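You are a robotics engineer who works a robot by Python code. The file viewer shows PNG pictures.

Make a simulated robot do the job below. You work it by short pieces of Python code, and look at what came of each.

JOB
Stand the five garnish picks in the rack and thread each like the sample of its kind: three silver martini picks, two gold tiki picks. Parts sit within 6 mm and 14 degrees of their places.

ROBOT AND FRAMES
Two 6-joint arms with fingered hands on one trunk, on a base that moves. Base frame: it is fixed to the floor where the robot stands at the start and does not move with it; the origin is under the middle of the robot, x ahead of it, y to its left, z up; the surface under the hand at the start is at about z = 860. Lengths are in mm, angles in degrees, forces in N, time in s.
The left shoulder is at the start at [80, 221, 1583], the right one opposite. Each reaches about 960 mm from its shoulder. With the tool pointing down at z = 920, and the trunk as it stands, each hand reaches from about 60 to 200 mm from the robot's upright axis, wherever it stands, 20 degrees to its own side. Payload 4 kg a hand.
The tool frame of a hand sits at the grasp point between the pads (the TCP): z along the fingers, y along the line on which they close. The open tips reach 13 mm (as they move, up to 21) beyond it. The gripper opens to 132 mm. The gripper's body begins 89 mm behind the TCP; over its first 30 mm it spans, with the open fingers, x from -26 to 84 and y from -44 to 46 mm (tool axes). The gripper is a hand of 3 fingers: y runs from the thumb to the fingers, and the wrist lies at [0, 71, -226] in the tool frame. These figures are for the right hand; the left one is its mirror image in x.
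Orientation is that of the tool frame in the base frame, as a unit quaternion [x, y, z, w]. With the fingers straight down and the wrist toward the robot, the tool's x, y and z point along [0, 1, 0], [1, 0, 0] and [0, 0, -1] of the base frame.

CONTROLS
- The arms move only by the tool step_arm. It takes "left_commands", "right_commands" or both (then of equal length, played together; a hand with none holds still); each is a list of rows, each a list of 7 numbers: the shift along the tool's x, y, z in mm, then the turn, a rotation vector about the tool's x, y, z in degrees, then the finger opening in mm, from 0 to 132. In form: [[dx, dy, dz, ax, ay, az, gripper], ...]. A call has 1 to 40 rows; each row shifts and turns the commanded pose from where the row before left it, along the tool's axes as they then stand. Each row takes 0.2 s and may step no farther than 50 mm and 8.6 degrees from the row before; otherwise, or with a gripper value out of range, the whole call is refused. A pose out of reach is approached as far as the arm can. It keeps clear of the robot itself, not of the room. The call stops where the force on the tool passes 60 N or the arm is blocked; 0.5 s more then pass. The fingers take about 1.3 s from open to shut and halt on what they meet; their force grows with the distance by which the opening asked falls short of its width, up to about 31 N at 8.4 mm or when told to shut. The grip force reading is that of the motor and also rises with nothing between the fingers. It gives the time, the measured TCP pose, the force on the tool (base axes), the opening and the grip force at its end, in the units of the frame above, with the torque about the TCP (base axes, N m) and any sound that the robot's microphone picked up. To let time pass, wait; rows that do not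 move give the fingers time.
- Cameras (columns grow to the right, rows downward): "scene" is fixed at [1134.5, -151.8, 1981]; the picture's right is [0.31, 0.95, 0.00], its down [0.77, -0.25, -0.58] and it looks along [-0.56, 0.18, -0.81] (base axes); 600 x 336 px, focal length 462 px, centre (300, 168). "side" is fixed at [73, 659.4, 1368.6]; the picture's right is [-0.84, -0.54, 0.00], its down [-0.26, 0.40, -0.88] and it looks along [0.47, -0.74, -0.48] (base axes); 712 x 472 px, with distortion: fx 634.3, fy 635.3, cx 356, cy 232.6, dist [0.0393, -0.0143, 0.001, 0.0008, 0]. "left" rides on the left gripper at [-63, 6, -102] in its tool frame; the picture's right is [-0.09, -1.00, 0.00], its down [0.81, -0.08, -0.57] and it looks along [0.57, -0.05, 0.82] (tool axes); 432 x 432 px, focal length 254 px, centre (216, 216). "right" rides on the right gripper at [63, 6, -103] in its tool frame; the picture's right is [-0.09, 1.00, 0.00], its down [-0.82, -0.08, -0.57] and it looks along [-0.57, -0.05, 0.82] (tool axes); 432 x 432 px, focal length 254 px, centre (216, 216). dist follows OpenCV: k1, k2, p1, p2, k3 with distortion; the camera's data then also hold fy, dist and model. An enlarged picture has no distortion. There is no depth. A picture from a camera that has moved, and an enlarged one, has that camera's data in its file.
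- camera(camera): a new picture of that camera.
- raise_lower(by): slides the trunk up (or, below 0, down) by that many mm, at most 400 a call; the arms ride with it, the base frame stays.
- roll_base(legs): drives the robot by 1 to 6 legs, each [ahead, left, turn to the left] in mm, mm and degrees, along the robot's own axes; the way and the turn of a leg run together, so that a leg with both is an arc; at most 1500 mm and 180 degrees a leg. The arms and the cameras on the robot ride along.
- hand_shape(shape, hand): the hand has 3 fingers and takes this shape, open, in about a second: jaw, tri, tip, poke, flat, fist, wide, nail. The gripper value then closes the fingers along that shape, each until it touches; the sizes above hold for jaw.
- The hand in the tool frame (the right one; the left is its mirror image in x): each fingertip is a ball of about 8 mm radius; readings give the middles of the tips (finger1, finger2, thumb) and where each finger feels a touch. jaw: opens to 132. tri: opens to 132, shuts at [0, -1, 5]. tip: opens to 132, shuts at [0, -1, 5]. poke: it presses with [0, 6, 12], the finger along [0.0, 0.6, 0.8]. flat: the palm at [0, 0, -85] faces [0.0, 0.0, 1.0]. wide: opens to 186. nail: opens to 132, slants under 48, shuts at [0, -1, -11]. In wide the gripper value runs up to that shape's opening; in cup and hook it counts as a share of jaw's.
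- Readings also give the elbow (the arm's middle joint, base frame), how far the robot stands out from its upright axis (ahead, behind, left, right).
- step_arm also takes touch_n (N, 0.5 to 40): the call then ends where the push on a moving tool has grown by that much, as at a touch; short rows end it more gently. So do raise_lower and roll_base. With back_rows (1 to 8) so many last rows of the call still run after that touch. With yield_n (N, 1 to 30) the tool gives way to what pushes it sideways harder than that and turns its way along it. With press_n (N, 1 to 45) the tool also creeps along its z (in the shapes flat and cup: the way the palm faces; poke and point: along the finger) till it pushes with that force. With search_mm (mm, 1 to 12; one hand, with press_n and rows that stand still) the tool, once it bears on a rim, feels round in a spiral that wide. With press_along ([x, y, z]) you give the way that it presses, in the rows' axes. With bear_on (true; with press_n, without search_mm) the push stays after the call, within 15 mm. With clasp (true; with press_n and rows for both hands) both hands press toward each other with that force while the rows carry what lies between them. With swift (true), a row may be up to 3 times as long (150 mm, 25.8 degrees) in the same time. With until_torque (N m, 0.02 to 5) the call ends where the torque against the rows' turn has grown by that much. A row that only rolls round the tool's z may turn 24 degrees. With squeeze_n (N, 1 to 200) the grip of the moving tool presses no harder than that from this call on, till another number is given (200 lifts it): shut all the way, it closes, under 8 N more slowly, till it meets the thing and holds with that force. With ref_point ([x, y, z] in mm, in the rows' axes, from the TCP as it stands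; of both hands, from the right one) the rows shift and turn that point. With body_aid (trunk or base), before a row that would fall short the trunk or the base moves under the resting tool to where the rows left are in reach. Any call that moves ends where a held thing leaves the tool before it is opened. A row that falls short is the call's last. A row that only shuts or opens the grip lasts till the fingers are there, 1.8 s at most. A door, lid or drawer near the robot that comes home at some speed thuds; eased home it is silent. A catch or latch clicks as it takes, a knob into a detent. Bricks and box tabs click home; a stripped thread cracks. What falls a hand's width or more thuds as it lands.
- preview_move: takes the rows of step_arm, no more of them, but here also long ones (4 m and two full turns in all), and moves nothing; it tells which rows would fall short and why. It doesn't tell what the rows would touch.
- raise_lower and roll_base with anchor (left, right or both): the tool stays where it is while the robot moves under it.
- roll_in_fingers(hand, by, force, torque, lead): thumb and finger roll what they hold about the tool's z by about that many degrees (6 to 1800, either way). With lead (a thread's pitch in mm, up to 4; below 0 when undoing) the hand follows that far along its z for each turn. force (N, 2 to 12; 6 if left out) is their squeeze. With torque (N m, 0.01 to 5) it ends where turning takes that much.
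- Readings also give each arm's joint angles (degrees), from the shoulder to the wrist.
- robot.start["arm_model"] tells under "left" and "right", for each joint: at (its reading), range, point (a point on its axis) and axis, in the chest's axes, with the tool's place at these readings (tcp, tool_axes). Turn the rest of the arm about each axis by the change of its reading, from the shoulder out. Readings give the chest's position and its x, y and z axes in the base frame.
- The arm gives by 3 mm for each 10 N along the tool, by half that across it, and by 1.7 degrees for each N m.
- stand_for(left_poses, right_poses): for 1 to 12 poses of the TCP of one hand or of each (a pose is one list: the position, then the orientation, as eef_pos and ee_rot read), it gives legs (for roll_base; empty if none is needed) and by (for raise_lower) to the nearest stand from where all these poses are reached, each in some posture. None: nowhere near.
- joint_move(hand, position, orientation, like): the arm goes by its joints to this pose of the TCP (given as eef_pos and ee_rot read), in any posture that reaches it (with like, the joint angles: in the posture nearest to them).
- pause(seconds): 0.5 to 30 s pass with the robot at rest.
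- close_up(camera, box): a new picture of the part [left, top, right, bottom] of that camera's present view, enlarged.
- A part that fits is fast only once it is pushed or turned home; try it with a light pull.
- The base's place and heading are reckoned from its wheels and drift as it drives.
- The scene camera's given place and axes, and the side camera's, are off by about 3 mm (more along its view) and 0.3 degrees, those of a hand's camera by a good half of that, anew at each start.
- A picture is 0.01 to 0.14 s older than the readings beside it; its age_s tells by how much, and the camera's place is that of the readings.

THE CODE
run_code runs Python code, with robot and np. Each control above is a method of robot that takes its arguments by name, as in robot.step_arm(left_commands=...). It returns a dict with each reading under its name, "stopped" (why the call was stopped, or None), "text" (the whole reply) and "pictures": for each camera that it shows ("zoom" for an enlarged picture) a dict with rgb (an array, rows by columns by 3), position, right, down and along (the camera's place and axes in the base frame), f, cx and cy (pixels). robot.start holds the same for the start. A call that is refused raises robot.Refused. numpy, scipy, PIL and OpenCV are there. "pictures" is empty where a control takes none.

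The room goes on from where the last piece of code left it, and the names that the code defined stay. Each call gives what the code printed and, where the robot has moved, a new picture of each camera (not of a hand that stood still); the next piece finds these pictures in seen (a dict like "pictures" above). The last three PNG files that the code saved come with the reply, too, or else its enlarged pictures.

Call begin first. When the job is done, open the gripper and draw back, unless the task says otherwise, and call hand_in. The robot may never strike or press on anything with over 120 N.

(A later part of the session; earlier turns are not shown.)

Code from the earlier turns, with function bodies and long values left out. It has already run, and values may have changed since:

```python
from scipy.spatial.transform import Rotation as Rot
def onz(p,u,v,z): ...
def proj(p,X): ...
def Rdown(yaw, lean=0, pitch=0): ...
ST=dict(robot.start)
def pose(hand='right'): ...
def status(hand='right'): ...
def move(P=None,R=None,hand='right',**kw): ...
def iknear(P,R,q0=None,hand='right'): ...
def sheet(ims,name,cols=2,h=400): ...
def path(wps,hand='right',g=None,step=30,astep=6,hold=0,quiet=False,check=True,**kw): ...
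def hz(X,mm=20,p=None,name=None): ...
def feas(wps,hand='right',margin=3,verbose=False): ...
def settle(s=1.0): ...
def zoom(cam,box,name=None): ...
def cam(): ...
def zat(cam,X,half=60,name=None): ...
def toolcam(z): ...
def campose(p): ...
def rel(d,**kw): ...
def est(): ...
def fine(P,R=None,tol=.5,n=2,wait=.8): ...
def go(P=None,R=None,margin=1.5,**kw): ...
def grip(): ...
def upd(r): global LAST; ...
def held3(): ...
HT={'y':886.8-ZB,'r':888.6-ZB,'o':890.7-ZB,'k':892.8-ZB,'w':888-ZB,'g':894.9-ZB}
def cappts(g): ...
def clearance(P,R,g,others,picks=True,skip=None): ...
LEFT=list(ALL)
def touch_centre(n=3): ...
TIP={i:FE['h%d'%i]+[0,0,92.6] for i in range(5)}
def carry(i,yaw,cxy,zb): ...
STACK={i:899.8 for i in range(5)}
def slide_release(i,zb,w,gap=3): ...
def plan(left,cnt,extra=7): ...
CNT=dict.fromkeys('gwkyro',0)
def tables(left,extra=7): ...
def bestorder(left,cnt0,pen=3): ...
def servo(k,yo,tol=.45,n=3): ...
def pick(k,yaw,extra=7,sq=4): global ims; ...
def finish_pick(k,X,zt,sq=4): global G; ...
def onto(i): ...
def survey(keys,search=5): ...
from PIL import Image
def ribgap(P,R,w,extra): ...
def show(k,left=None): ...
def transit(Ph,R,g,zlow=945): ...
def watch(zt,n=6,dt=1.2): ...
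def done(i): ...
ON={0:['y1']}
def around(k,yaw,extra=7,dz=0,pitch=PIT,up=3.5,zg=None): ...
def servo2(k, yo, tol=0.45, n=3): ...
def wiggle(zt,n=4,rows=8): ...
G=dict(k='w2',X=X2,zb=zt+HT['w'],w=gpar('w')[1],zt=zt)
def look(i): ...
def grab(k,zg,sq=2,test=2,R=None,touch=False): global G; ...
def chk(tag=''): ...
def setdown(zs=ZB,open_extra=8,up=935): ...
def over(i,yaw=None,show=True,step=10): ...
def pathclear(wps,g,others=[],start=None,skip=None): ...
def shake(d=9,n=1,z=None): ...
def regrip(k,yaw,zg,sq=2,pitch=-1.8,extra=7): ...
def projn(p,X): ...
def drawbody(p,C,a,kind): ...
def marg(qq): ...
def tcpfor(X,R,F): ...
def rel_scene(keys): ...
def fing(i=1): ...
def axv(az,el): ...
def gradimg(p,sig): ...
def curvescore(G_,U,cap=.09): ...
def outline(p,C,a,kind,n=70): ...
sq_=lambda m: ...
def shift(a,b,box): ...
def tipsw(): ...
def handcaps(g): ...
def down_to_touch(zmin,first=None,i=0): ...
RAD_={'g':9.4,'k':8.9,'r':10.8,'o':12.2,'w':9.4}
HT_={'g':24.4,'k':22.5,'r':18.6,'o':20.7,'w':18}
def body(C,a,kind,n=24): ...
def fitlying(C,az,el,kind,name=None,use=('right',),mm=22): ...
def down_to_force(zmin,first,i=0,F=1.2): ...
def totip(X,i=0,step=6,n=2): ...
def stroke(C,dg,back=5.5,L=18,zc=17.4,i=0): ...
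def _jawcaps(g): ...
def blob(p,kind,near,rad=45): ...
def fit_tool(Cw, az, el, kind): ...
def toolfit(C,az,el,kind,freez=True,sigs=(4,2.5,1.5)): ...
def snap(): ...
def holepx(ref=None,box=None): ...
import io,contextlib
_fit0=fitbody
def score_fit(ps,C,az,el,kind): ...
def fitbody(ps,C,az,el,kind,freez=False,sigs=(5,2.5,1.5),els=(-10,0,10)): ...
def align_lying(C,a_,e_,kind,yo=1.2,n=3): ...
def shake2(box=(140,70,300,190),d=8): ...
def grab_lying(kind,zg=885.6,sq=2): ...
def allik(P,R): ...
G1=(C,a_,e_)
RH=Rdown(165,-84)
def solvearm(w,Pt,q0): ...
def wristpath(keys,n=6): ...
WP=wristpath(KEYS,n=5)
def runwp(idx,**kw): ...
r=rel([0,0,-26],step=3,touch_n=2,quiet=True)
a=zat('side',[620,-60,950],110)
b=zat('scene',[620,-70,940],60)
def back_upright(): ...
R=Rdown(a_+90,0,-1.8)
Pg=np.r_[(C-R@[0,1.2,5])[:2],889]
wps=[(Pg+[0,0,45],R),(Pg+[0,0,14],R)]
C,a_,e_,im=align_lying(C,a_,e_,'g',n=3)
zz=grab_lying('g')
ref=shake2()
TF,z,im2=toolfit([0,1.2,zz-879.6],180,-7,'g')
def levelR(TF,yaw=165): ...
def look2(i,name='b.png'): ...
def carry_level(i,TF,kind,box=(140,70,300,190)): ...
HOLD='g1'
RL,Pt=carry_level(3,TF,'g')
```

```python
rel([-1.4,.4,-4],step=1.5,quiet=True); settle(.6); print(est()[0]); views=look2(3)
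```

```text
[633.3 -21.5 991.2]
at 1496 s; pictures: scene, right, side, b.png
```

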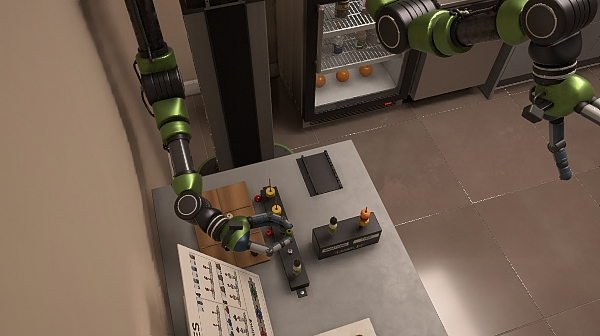

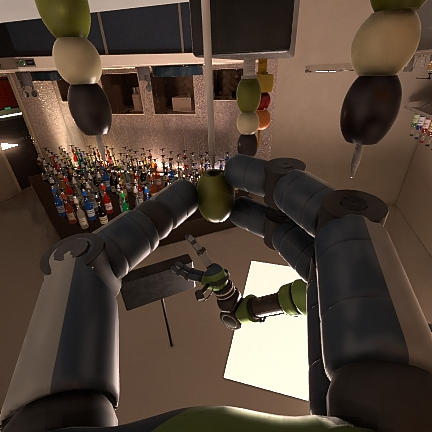

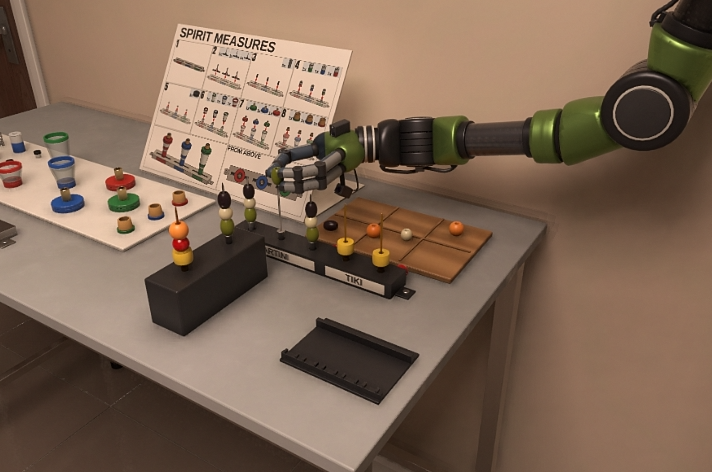

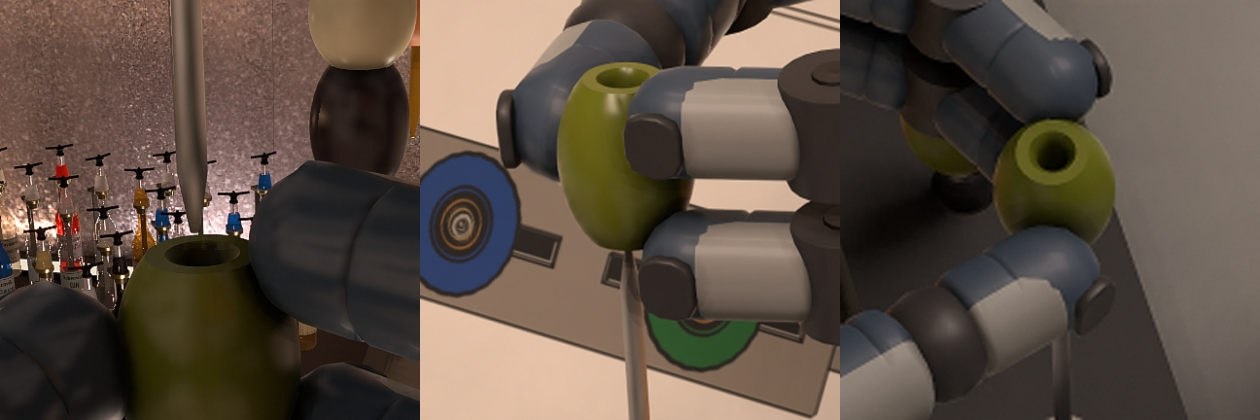

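```python
r=rel([0,0,-22],step=1.2,touch_n=1.8,quiet=True); print(r.get('stopped')); settle(.6); status(); grip(); views=look2(3)
```

```text
None
right P [633.9 -22.4 967.8] z [0.27, 0.96, -0.08] q [0, 11, 0, 61, 112, -38, 147] F [-0.5, -0.1, 0.4] w 12.2 gf 1.7 chest [5.2, 1.9, 1484.4] t 1500.8
tips [[11.4, 14.0, 4.6], [-12.3, 14.2, 5.1], [0.2, -15.8, 3.7]] touch [[9.2, 6.8, 5.5], [-8.1, 8.1, 6.1], [-1.0, -9.7, 4.5]] gf 1.7 w 12.2
at 1501 s; pictures: scene, right, side, b.png
```

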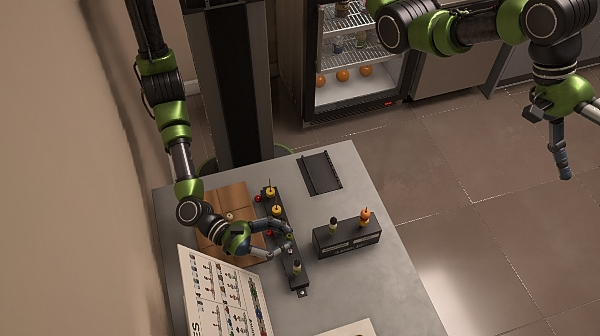

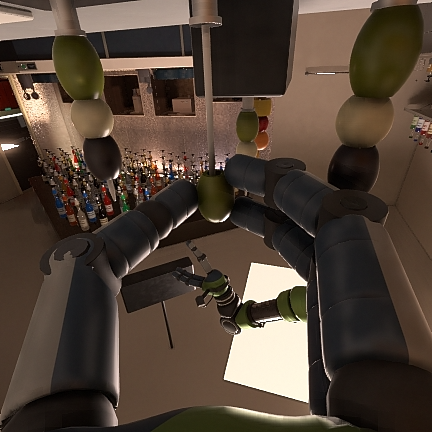

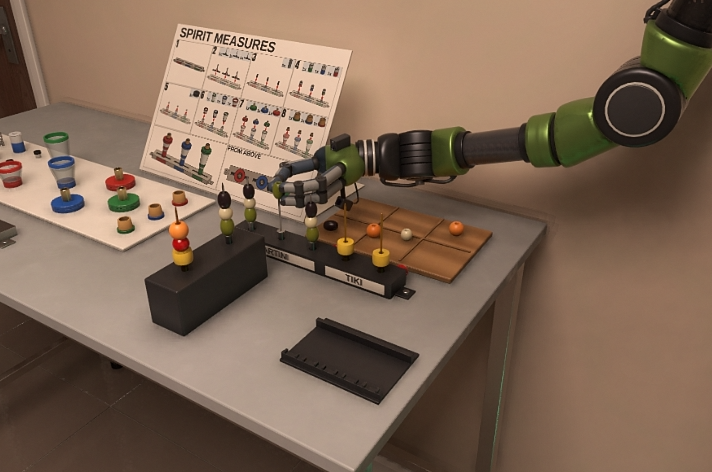

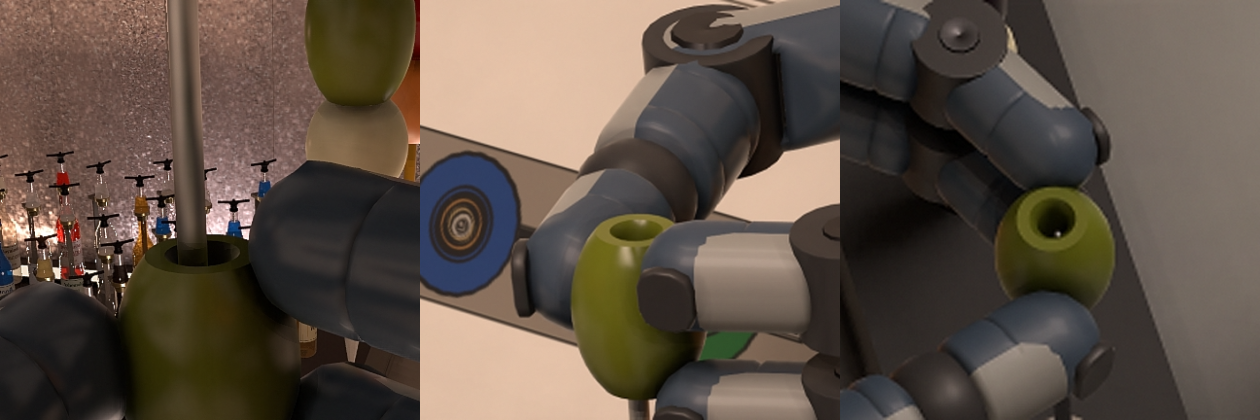

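```python
move(g=21,quiet=True); settle(1); grip()
b=zat('side',[630,-15,930],70); a=cam(); sheet([a['rgb'],b['rgb']],'a.png',cols=2,h=432)
```

```text
tips [[11.9, 17.9, 4.9], [-11.3, 18.6, 5.9], [-0.5, -19.2, 4.0]] touch None gf 0.2 w 19.0
at 1503 s; pictures: scene, right, side, a.png
```

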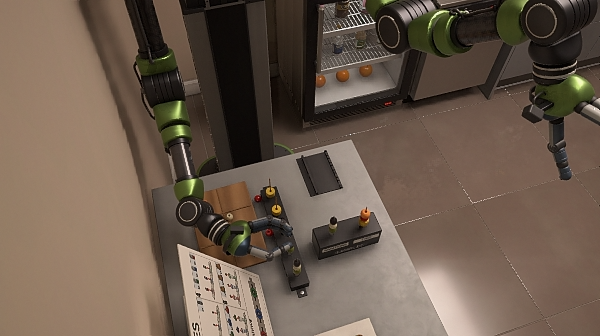

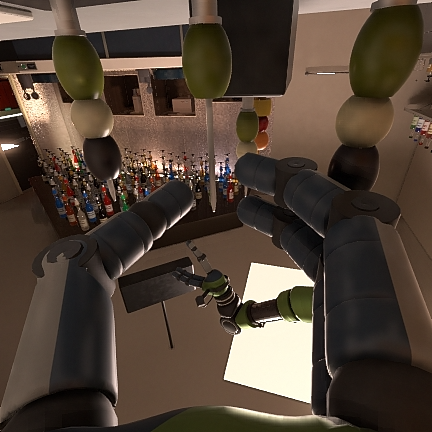

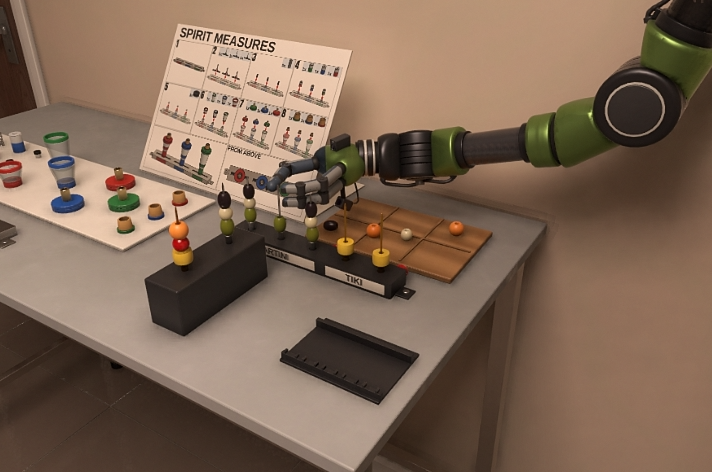

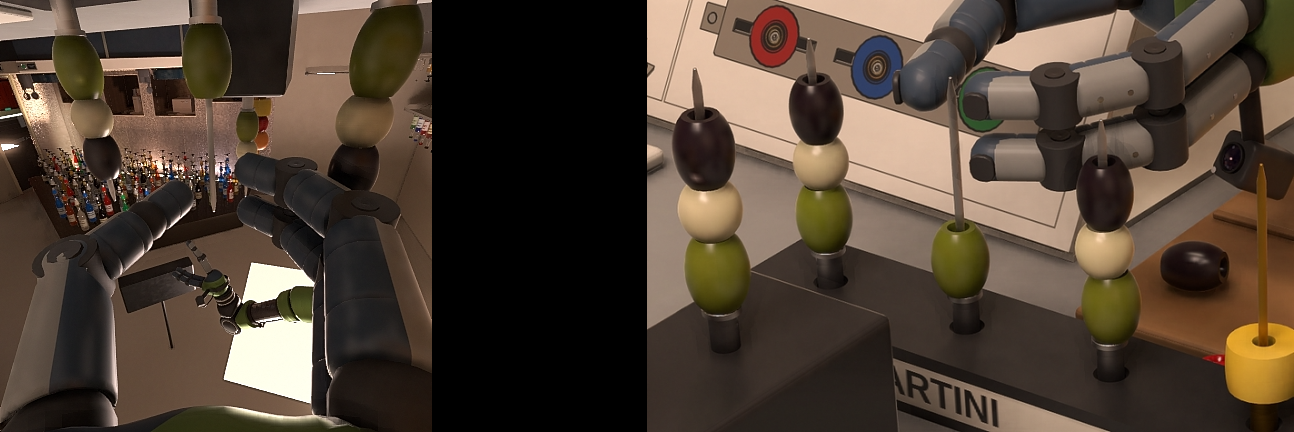

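```python
LEFT.remove('g1'); STACK[3]+=HT['g']; CNT['g']+=1; ON[3]=['g1']
back_upright()
TB=tables(['w1','o1','o2','k2'])
for k in ['w1','o1']: show(k,['w1','o1','o2','k2'])
```

```text
right P [ 597.   -80.3 1018.6] z [0.75, 0.51, -0.43] q [-13, -11, 0, 104, 117, 16, 118] F [-0.6, -0.6, 0.2] w 19.2 gf 0.0 chest [4.2, 0.4, 1484.3] t 1508.2
right P [ 560.5 -128.9 1009.8] z [0.07, 0.0, -1.0] q [-18, 10, 0, 105, 145, 88, 54] F [0.9, -0.1, 0.4] w 19.2 gf 0.0 chest [4.5, 1.3, 1483.7] t 1511.8
w1: 90:16o1/r-1  95:18o1/r-2  100:19o1/r-2  105:21o1/r-2  110:23o1/r-2  115:24o1/r-2  120:26o1/r-2  125:28o1/r-2  130:29o1/r-2  135:27o1/r-2  140:25o1/r-2  145:23o1/r-2  150:20o1/r-2  155:18o1/r-2  160:16o1/r-1  165:14o1/r-2  
o1: 85:29w1/r1  90:31w1/r0  95:33w1/r-2  100:32w1/r-2  105:30w1/r-0  110:28w1/r-1  115:26w1/r-1  120:24w1/r-2  125:22w1/r-2  130:20w1/r-1  135:18w1/r-2  140:16w1/r-2  145:14w1/r-2  150:12w1/r-1  155:10w1/r-2  160:8w1/r-1  165:5w1/r-0  170:4w1/r0
at 1512 s; pictures: scene, right, side
```

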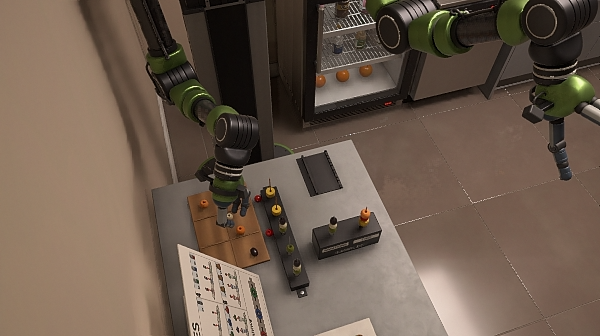

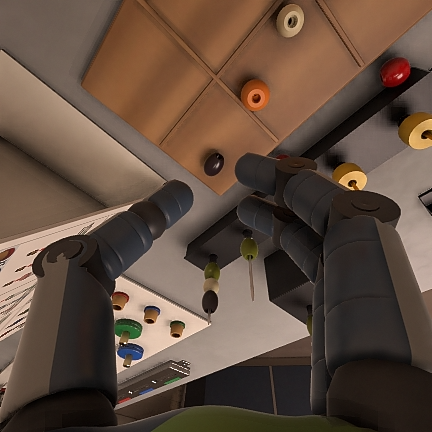

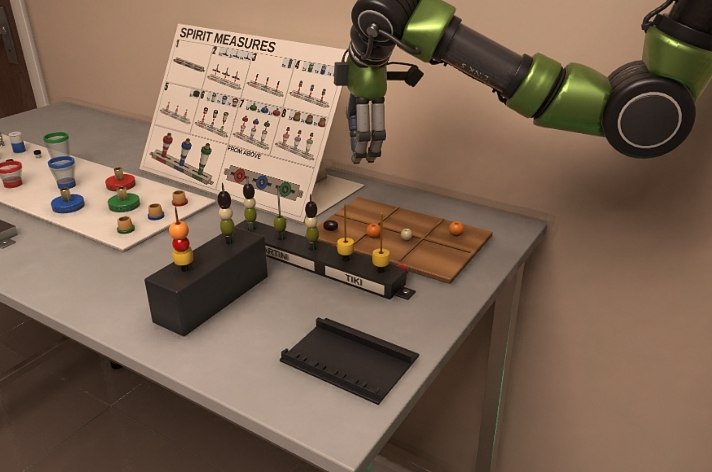

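```python
zg,z=around('w1',130,pitch=-1.8,zg=888.1,up=2)
grab('w1',888.1,sq=2,test=1)
```

```text
servo z 908.7 err [0.8 1.3] r 3.8 s 0.27
  servo z 908.2 err [-0.5 -0.4] r 3.7 s 0.27
tips [[11.2, 18.4, 5.6], [-11.3, 18.6, 5.9], [-0.5, -19.2, 4.0]] touch None gf 0.0 w 19.2
  servo z 889.4 err [-0.7 -0.4] r 3.7 s 0.28
  servo z 889.4 err [-0.7 -0.5] r 3.7 s 0.27
  servo z 890.2 err [1.3 0.4] r 3.8 s 0.27
  at [ 481.2 -143.3  888.1] touch [None, None, [-5.5, -20.9, 14.3]] [-1.8, 0.9, 1.5] [-0.3  3.3  0.2]
  shut [-0.8 -1.7  0.2]
tips [[12.2, 6.8, 5.3], [-11.9, 9.5, 5.7], [0.3, -17.8, 4.2]] touch [[5.6, 2.3, 6.0], [-6.9, 3.4, 6.7], [0.3, -10.4, 5.9]] gf 1.6 w 9.0
  t 1.7 [-0.4 -1.2] s 0.28 z 892.0 w 9.0 gf 2.0 True
  G {'k': 'w1', 'X': array([ 0.1, -1.1, -0.6]), 'zb': np.float64(17.37506642935984), 'w': np.float64(14.574781551544866), 'zt': np.float64(-0.624933570640158), 'pitch': -1.6739113216001356, 'off': array([0.2, 0.7, 0. ])}
at 1527 s; pictures: scene, right, side, a.png
```

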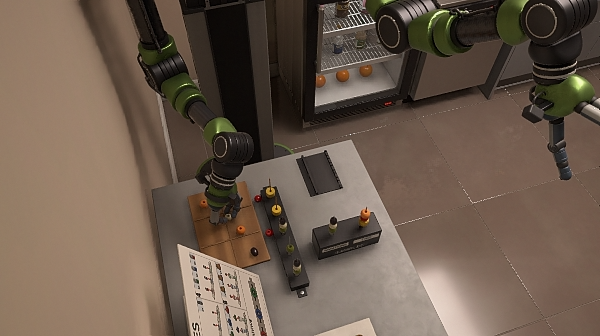

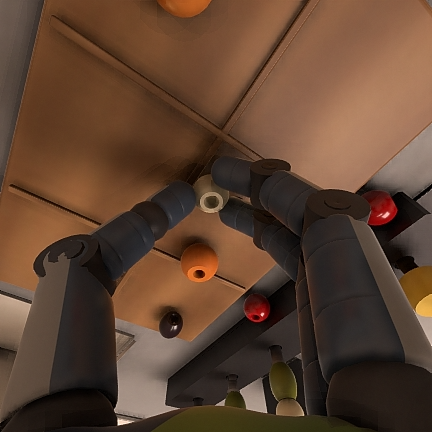

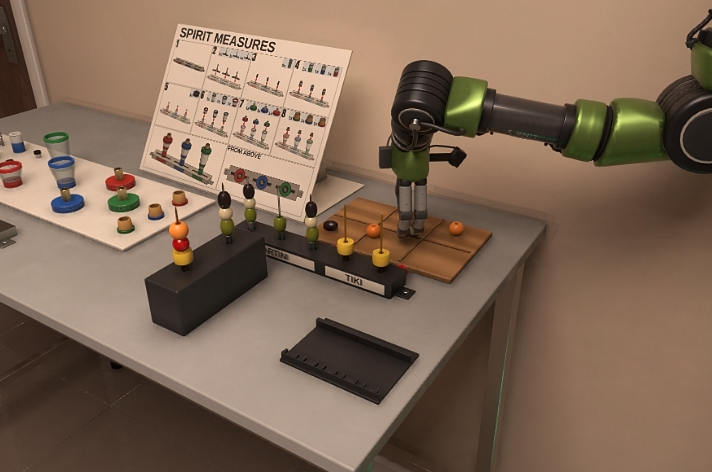

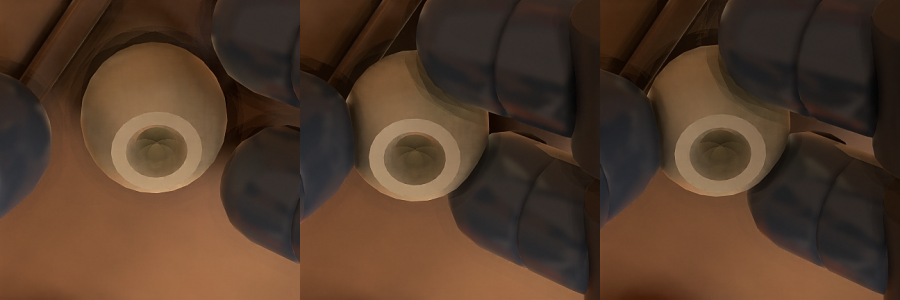

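```python
move([470,-125,893.5],step=4,quiet=True); chk('a')
move([425,-112,893.5],step=5,quiet=True); chk('b')
setdown(up=912)
regrip('w1',130,885.7)
shake()
```

```text
a t 1528.8 [0.20 -1.10] s 0.27 z 891.9 w 9.0 [[12.2, 6.8, 5.3], [-11.9, 9.5, 5.7], [0.3, -17.8, 4.2]] True
b t 1531.3 [0.20 -1.10] s 0.27 z 892.5 w 9.0 [[12.0, 7.6, 5.2], [-11.9, 9.5, 5.7], [0.3, -17.8, 4.2]] True
  down at [ 424.9 -112.   888.7] want 887.0750664293599 [0.4, 0.2, -0.5] [ 0.2 -1.1 -0.6]
w1 [ 0.3 -0.   0. ] 0.28 | 
  now w1 [ 425.8 -113.   888. ]
  servo z 909.0 err [-2.7  0.2] r 3.7 s 0.27
  servo z 909.1 err [-0.1 -0.3] r 3.7 s 0.27
  servo z 889.7 err [0.2 0.5] r 3.7 s 0.27
  at [ 427.1 -116.   885.3] touch [None, None, [4.4, -21.3, 15.1]] [0.4, -0.1, 1.8] [-0.   3.8 -2.7]
  shut [ 1.3  3.7 -2.7]
tips [[12.6, 13.7, 5.1], [-11.6, 13.3, 5.0], [-0.3, -12.7, 3.9]] touch [[6.7, 8.5, 6.5], [-7.1, 9.0, 6.7], [0.2, -4.3, 5.9]] gf 2.2 w 10.0
  t 1.9 [1.2 3.7] s 0.27 z 888.2 w 10.0 gf 1.9 True
  G {'k': 'w1', 'X': array([ 1. ,  3.7, -2.3]), 'zb': np.float64(15.738487495146305), 'w': np.float64(14.574781551544866), 'zt': np.float64(-2.2615125048536955), 'pitch': -1.478268466198055, 'off': array([-0.5,  0. ,  0. ])}
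  s0 t 1548.0 [1.00 3.70] s 0.27 z 888.2 w 10.0 [[12.6, 13.7, 5.1], [-11.6, 13.3, 5.0], [-0.3, -12.7, 3.9]] True
[1.00 3.70] [1.00 3.70] [1.00 3.70] [1.00 3.70] [1.00 3.70]  max 0.00
tips [[12.6, 13.7, 5.1], [-11.6, 13.3, 5.0], [-0.3, -12.7, 3.9]] touch [[7.3, 9.1, 5.6], [-7.3, 9.6, 6.1], [-0.2, -4.5, 6.0]] gf 1.9 w 10.0
at 1552 s; pictures: scene, right, side, a.png
```

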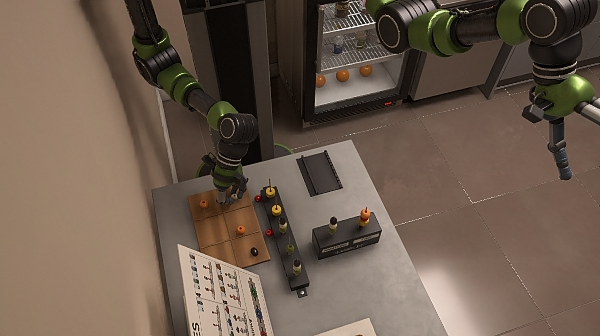

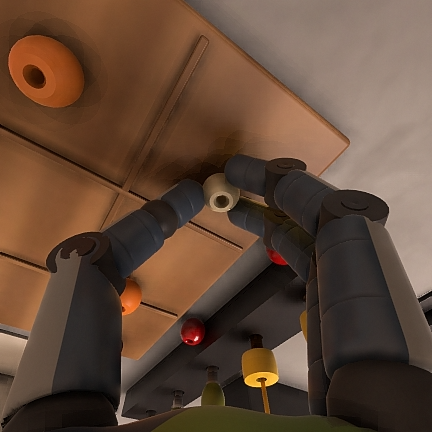

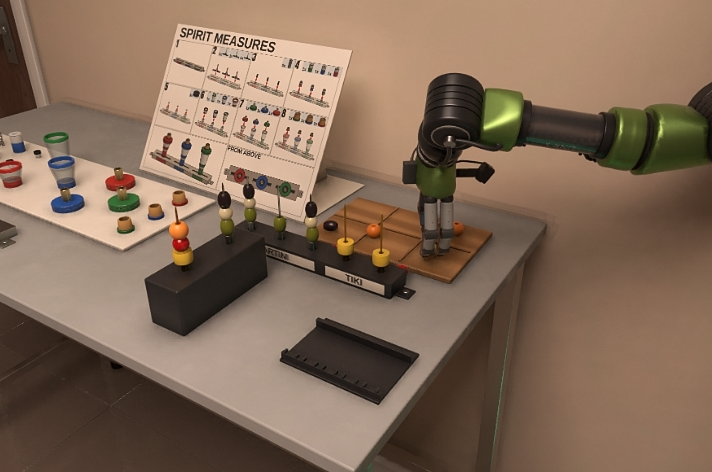

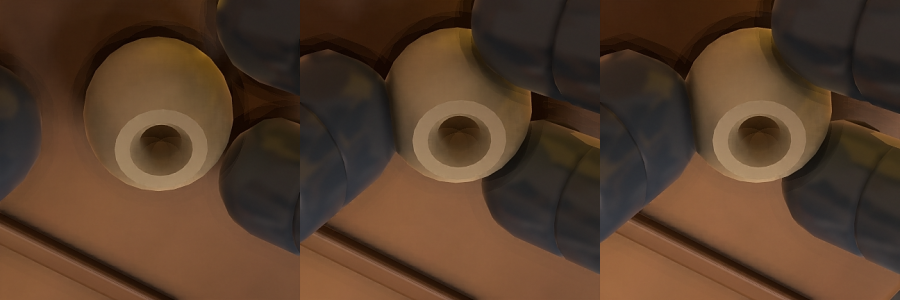

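```python
G['off']=np.zeros(3)
P=pose()[0]; path([([P[0],P[1],922],None),([590,-135,922],None)],step=9,quiet=True); chk('low')
over(3)
```

```text
low t 1557.4 [1.00 3.70] s 0.28 z 922.8 w 10.0 [[12.6, 13.7, 5.1], [-11.6, 13.3, 5.0], [-0.3, -12.7, 3.9]] True
  up t 1557.8 [1.00 3.70] s 0.27 z 924.6 w 10.0 [[12.6, 13.7, 5.1], [-11.6, 13.3, 5.0], [-0.3, -12.7, 3.9]] True
  high t 1559.9 [1.00 3.70] s 0.27 z 1004.0 w 10.0 [[12.6, 13.7, 5.1], [-11.6, 13.3, 5.0], [-0.3, -12.7, 3.9]] True
  across t 1562.9 [1.00 3.70] s 0.26 z 1003.6 w 10.0 [[12.6, 13.7, 5.1], [-11.6, 13.3, 5.0], [-0.3, -12.7, 3.9]] True
  over t 1563.6 [1.00 3.70] s 0.26 z 998.0 w 10.0 [[12.6, 13.7, 5.1], [-11.6, 13.3, 5.0], [-0.3, -12.7, 3.9]] True
  aim [638.3 -18.1 997. ] at [637.7 -18.4 996.8]
at 1567 s; pictures: scene, right, side, b.png
```

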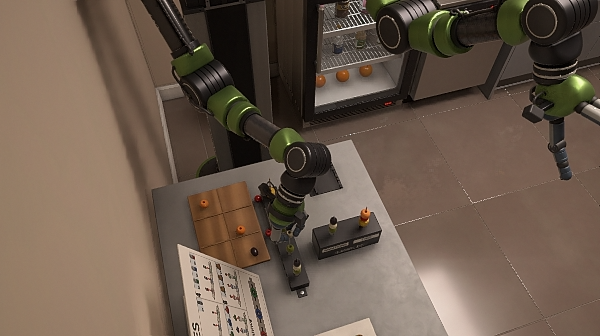

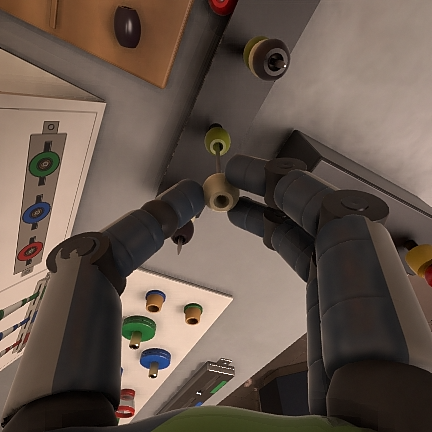

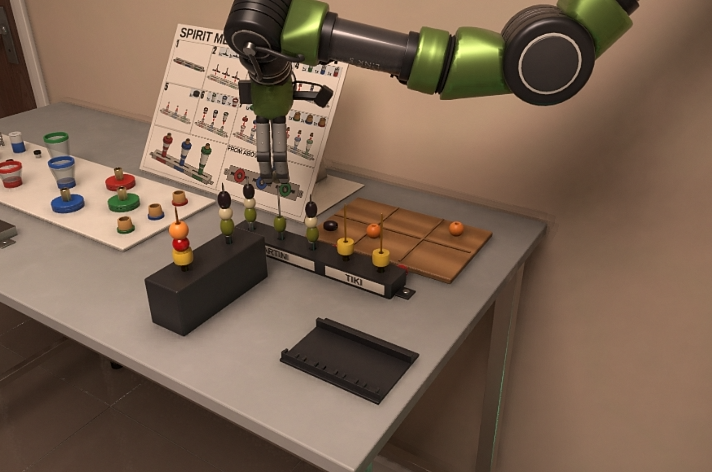

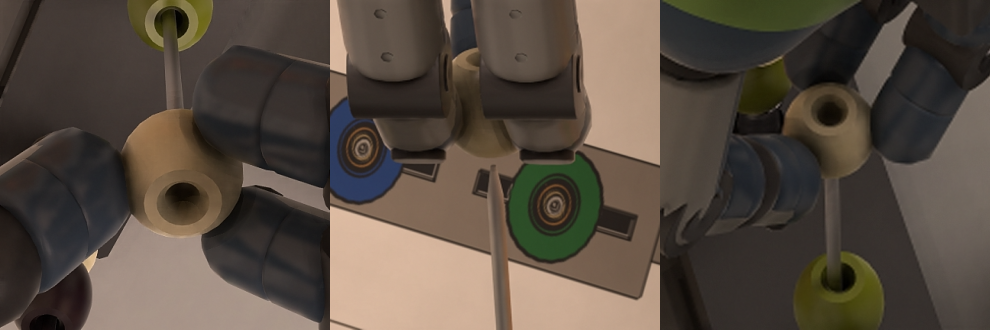

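```python
st,X2=onto(3); print(st); status()
```

```text
tips [[12.6, 13.7, 5.1], [-11.6, 13.3, 5.0], [-0.3, -12.7, 3.9]] touch [[7.4, 9.2, 6.6], [-7.3, 9.0, 5.9], [-0.4, -5.2, 6.1]] gf 2.1 w 10.0
  in tool after [ 1.1  3.7 -2.3] s 0.28
None
right P [636.1 -17.5 969.7] z [-0.01, 0.02, -1.0] q [-26, 33, 0, 65, 141, 93, 81] F [-0.1, -0.8, -0.2] w 10.0 gf 2.1 chest [6.2, 1.1, 1484.3] t 1571.3
at 1571 s; pictures: scene, right, side, c.png
```

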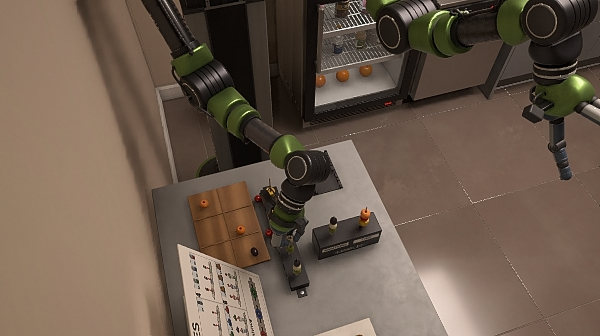

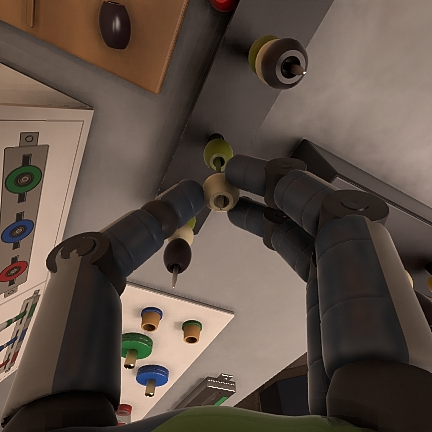

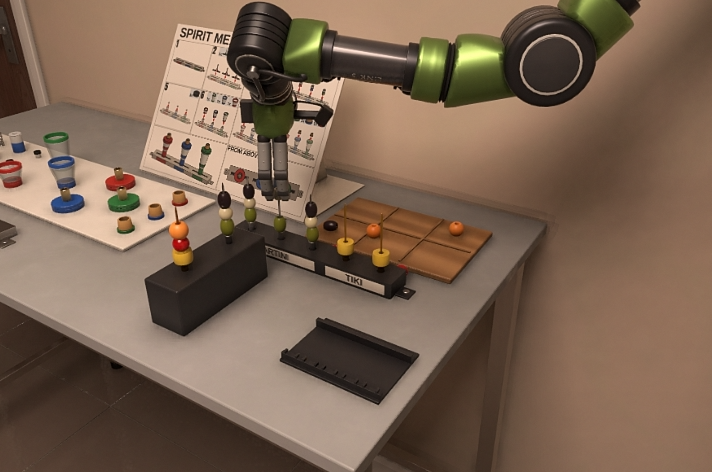

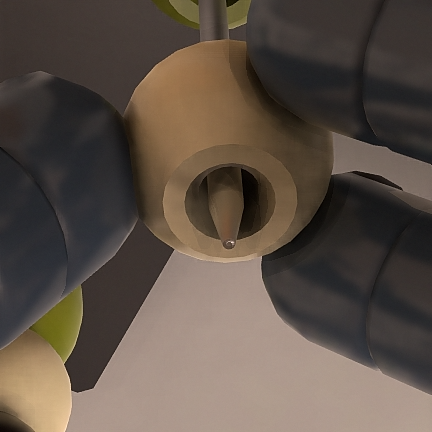

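```python
z=done(3)
R=Rdown(108,0,-1.8); wps=[([600,-100,1005],Rdown(125)),([603,-104,935],R),([603,-104,908],R)]
print(pathclear(wps,23,['o1'])); assert feas(wps); path(wps,g=23,step=15,quiet=True); settle(.8)
p=cam(); C0=blob(p,'k',np.array([603,-102,879]),20); print(C0)
RAD_['k']=9.1
C,a_,e_,Pc,Rc,im=fit_tool(np.array([603,-102,879.]),16,0,'k'); Image.fromarray(im).save('a.png')
```

```text
right P [636.7 -16.6 943.5] z [-0.01, 0.02, -1.0] q [-26, 33, 0, 60, 141, 89, 84] F [-0.8, -0.2, 0.1] w 10.0 gf 2.2 chest [6.3, 1.1, 1484.3] t 1573.5
tips [[12.6, 13.7, 5.1], [-11.6, 13.3, 5.0], [-0.3, -12.7, 3.9]] touch [[6.9, 9.7, 5.1], [-7.1, 9.0, 5.7], [0.3, -5.1, 5.9]] gf 2.2 w 10.0
(18.2, 'h3', [629.0, -38.0, 1008.0])
[ 601.4 -101.1  879. ]
fit k [ 599.6 -101.8  879. ] az 24.1 el 11.7 s 0.345
  in tool [ 2.9  2.8 28.6] [-1.   0.1 -0.2] z 907.5
at 1581 s; pictures: scene, right, side, a.png
```

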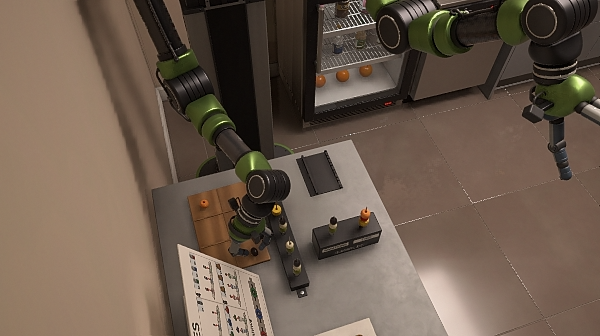

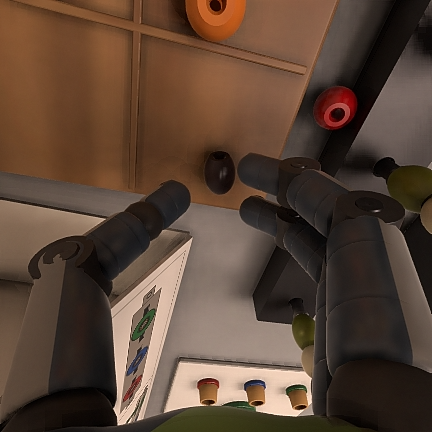

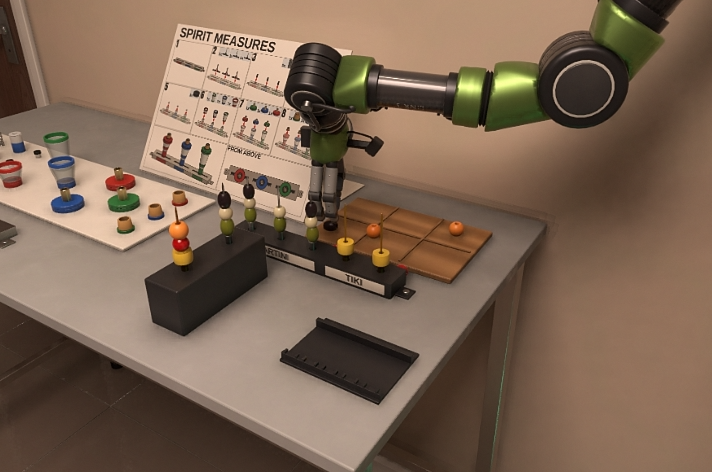

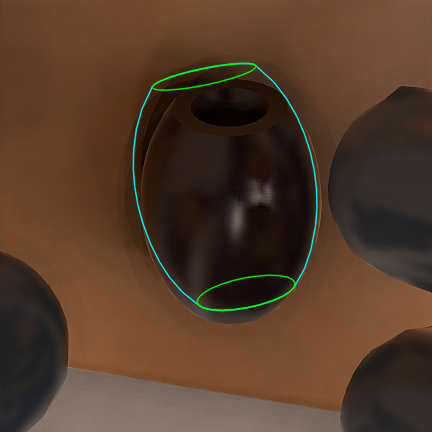

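```python
def fit_tool(Cw,az,el,kind,sigs=(2.5,1.5),els=(0,)):
    p=cam(); Pc,Rc=campose(p); z=hz(Cw,22,p); best=None
    for dx,dy in ((0,0),(1.2,0),(-1.2,0),(0,1.2),(0,-1.2)):
        for de in els:
            with contextlib.redirect_stdout(io.StringIO()): r=_fit0([z],np.array(Cw,float)+[dx,dy,0],az,el+de,kind,False,sigs)
            s=score_fit([z],*r,kind)
            if best is None or s>best[0]: best=(s,r)
    s,(C,a,e)=best
    print('  fit',np.round(C,1),'az %.1f el %.1f s %.3f'%(a,e,s),'in tool',np.round(Rc.T@(C-Pc),1),'z',Pc[2].round(1)); return C,a,e,Pc,Rc,drawbody(z,C,axv(a,e),kind)
z=hz(np.array([603,-102,879.]),22); C0=onz(z,232,200,879); print(C0)
C,a_,e_,Pc,Rc,im=fit_tool(C0,14,-8,'k'); ims=[im]
C,a_,e_,im=align_lying(C,a_,e_,'k',n=2)
rel([0,0,888.7-est()[0][2]],step=2.5,quiet=True); settle(.6)
C,a_,e_,im=align_lying(C,a_,e_,'k',n=3); ims.append(im); sheet(ims,'a.png',cols=2,h=432)
```

```text
[ 600.8 -100.8  879. ]
  fit [ 601.2 -101.   879. ] az 14.9 el -9.7 s 0.411 in tool [ 1.1  3.1 28.7] z 907.5
  fit [ 601.2 -101.   879. ] az 15.0 el -10.0 s 0.408 in tool [ 1.   3.1 28.7] z 907.5
  fit [ 600.  -101.1  879. ] az 14.8 el -10.1 s 0.401 in tool [-0.1  0.9 28.5] z 907.5
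  fit [ 601.3 -101.7  879. ] az 14.8 el -9.9 s 0.386 in tool [-0.7  2.7  9.2] z 888.2
  fit [ 600.9 -100.8  879. ] az 14.3 el -11.3 s 0.396 in tool [0.6 0.6 9.4] z 888.4
at 1586 s; pictures: scene, right, side, a.png
```

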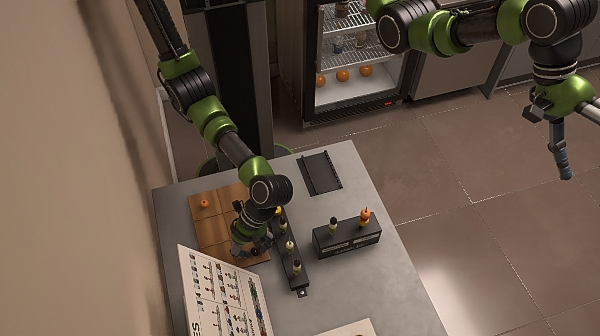

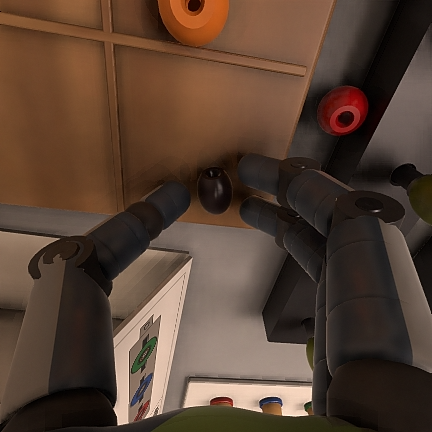

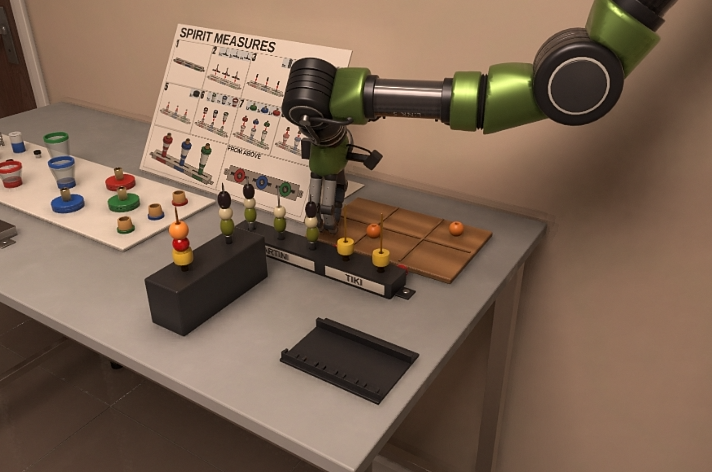

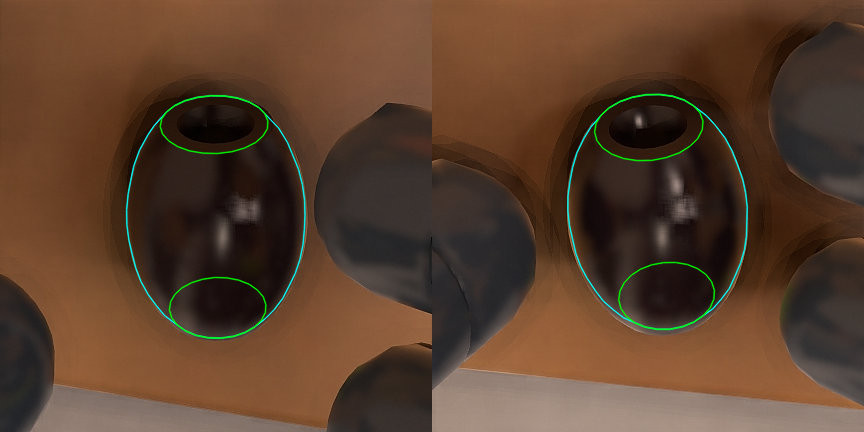

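```python
zz=grab_lying('k',885.5); assert held3()
P=pose()[0]
wps=[([P[0],P[1],893],None),([585,-192,895],Rdown(122,-16,-1.8))]
print(pathclear(wps,12,['o1'])); assert feas(wps); path(wps,step=5,astep=2,quiet=True); grip(); assert held3()
rel([0,0,890.8-est()[0][2]],step=1.5,quiet=True); settle(.5)
for j in range(3):
    print(est()[0],ST['right_wrist_force'])
    if ST['right_wrist_force'][2]>1.2 or est()[0][2]<889.5: break
    rel([0,0,-1],quiet=True); settle(.8)
move(g=15,quiet=True); settle(.5); move(g=23,quiet=True); settle(.5)
move(pose()[0]+[0,0,2],Rdown(122,0,-1.8),astep=3,quiet=True); settle(.8)
Pc,Rc=est()[:2]; C,a_,e_,Pc,Rc,im=fit_tool(np.r_[(Pc+Rc@[-1,1,6])[:2],879],32,0,'k',els=(-9,8)); Image.fromarray(im).save('a.png')
```

```text
at [ 600.1 -101.7  885.4] None [-0.5, 0.6, -0.1]
tips [[12.1, 14.0, 5.3], [-12.3, 14.4, 4.9], [0.6, -14.2, 4.4]] touch [[7.5, 8.0, 4.2], [-8.6, 8.3, 5.9], [-0.8, -7.2, 5.2]] gf 1.9 w 11.0
(22.3, 'rack', [601.0, -100.0, 889.0])
tips [[12.1, 14.0, 5.3], [-12.3, 14.4, 4.9], [0.6, -14.2, 4.4]] touch [[8.3, 7.5, 4.7], [-8.0, 9.0, 6.5], [-1.0, -7.2, 5.1]] gf 1.5 w 10.9
[ 584.7 -193.6  890.1] [-0.1, 0.0, 0.6]
[ 584.7 -192.   889.7] [-0.6, -0.1, 1.1]
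[ 585.  -193.6  888.5] [0.1, 0.0, 0.0]
  fit [ 585.  -194.1  879. ] az 34.7 el 9.3 s 0.358 in tool [ 0.7 -0.7 10.8] z 889.8
at 1604 s; pictures: scene, right, side, a.png
```

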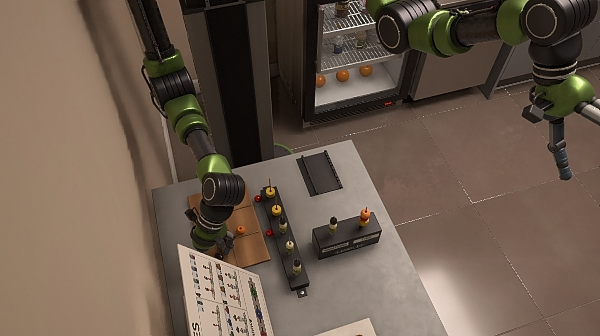

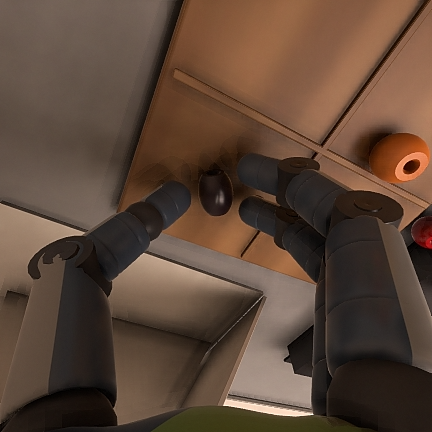

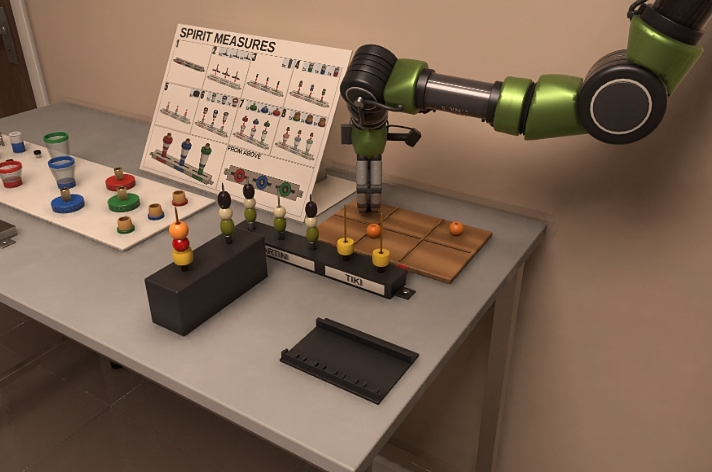

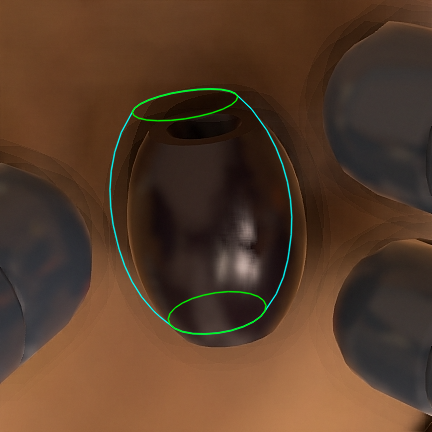

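```python
z=hz(np.r_[(Pc+Rc@[-1,1,6])[:2],879],22); C0=onz(z,217,228,879); print(C0)
def fit_tool(Cw,az,el,kind,sigs=(2,1.5),els=(0,)):
    p=cam(); Pc,Rc=campose(p); z=hz(Cw,22,p)
    with contextlib.redirect_stdout(io.StringIO()): C,a,e=_fit0([z],np.array(Cw,float),az,el,kind,False,sigs)
    print('  fit',np.round(C,1),'az %.1f el %.1f s %.3f'%(a,e,score_fit([z],C,a,e,kind)),'in tool',np.round(Rc.T@(C-Pc),1),'z',Pc[2].round(1)); return C,a,e,Pc,Rc,drawbody(z,C,axv(a,e),kind)
C,a_,e_,Pc,Rc,im=fit_tool(C0,33,7,'k'); Image.fromarray(im).save('a.png')
```

```text
[ 586.8 -191.4  879. ]
  fit [ 586.2 -191.7  879. ] az 33.6 el 5.1 s 0.388 in tool [-1.5  0.7 10.8] z 889.8
at 1604 s; pictures: a.png
```

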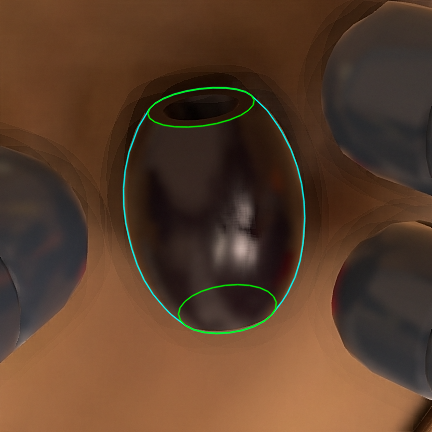

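```python
C,a_,e_,im=align_lying(C,a_,e_,'k',n=3)
zz=grab_lying('k',885.4); ref=shake2()
def toolfit(C,az,el,kind,sigs=(2,1.5)):
    tc=toolcam({'f':253.8,'cx':216,'cy':216}); c=proj(tc,np.array(C,float)); h=44
    z=toolcam(zoom('right',[c[0]-h,c[1]-h,c[0]+h,c[1]+h]))
    r=_fit0([z],np.array(C,float),az,el,kind,False,sigs)
    return r,z,drawbody(z,r[0],axv(*r[1:]),kind)
TF,z,im2=toolfit([0,1.2,zz-879],180,-5,'k'); sheet([im,im2],'a.png',cols=2,h=432)
```

```text
fit [ 586.2 -191.8  879. ] az 33.9 el 5.8 s 0.396 in tool [-1.6  0.7 10.8] z 889.8
  fit [ 585.5 -190.9  879. ] az 37.8 el 8.7 s 0.341 in tool [ 1.3  1.2 11. ] z 889.9
  fit [ 586.1 -191.4  879. ] az 33.5 el 6.1 s 0.397 in tool [-1.3  1.  11.6] z 890.5
  at [ 585.8 -193.3  885.4] [None, None, [1.9, -22.6, 15.3]] [-0.1, 0.2, 1.5]
tips [[12.0, 13.0, 6.7], [-12.3, 13.0, 6.0], [0.0, -15.1, 3.9]] touch [[8.4, 7.5, 6.5], [-9.4, 8.0, 6.1], [0.1, -12.7, 9.1]] gf 2.0 w 10.2
[-0.3, 0.2, 0.95] [-0.3, 0.2, 0.93] [-0.3, 0.2, 0.94] [-0.3, 0.2, 0.91] [-0.3, 0.2, 0.95] max 0.30000000000000004
tips [[11.3, 12.8, 5.6], [-11.9, 13.6, 6.4], [0.0, -15.1, 3.9]] touch [[7.9, 7.0, 6.0], [-7.9, 8.0, 6.1], [-1.0, -7.9, 4.3]] gf 1.9 w 9.5
fit k [0.8 1.1 6.4] az 180.5 el -5.9 s 0.279
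at 1616 s; pictures: scene, right, side, a.png
```

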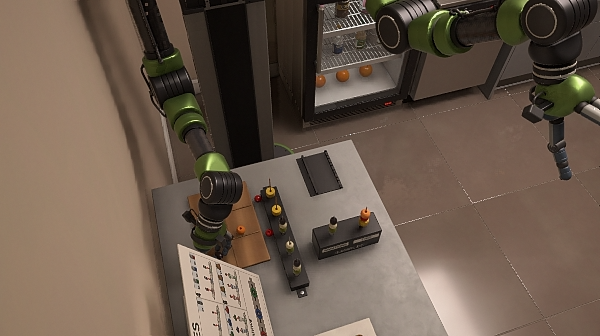

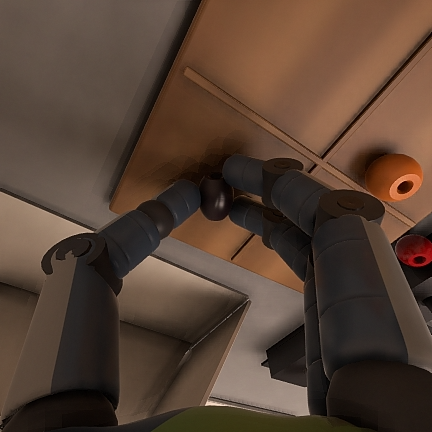

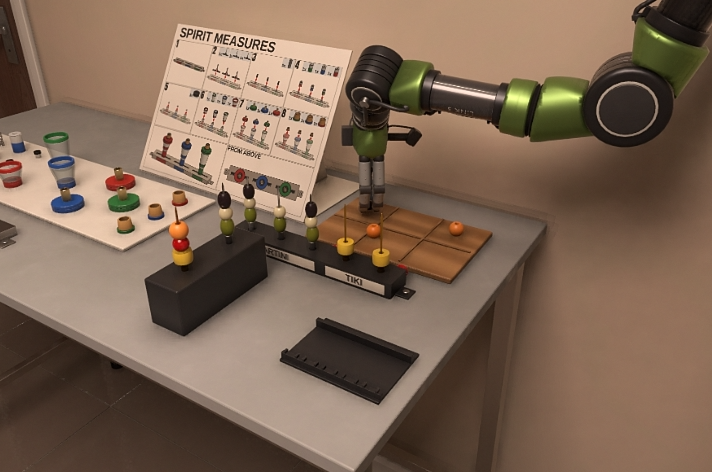

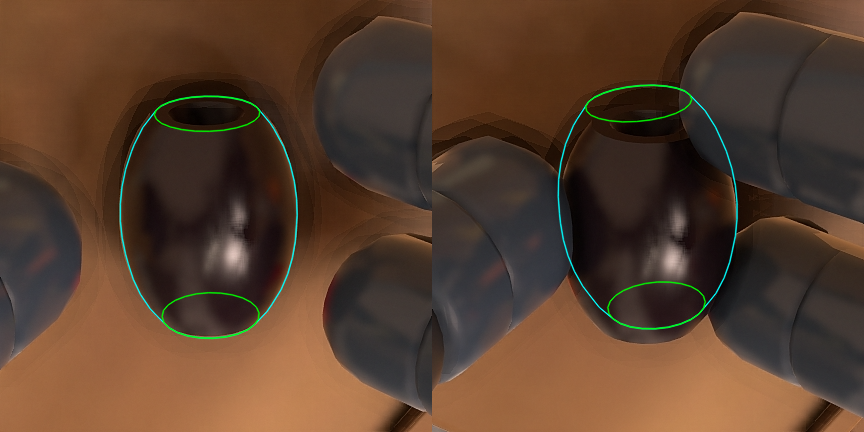

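```python
ref=shake2(d=10)
TF,z,im2=toolfit([-.8,1.5,5.8],181,-4,'k'); Image.fromarray(im2).save('a.png')
```

```text
[0.0, 0.0, 0.99] [0.0, 0.0, 0.99] [0.4, -0.2, 0.93] [0.4, -0.2, 0.93] [0.1, -0.1, 0.95] max 0.4
tips [[13.1, 13.0, 4.4], [-12.5, 13.5, 5.3], [0.0, -15.1, 3.9]] touch [[8.6, 6.5, 5.8], [-8.0, 7.6, 6.0], [-0.9, -8.5, 3.9]] gf 2.5 w 10.7
fit k [-1.1  1.1  5.8] az 183.8 el -7.0 s 0.340
at 1620 s; pictures: scene, side, a.png
```

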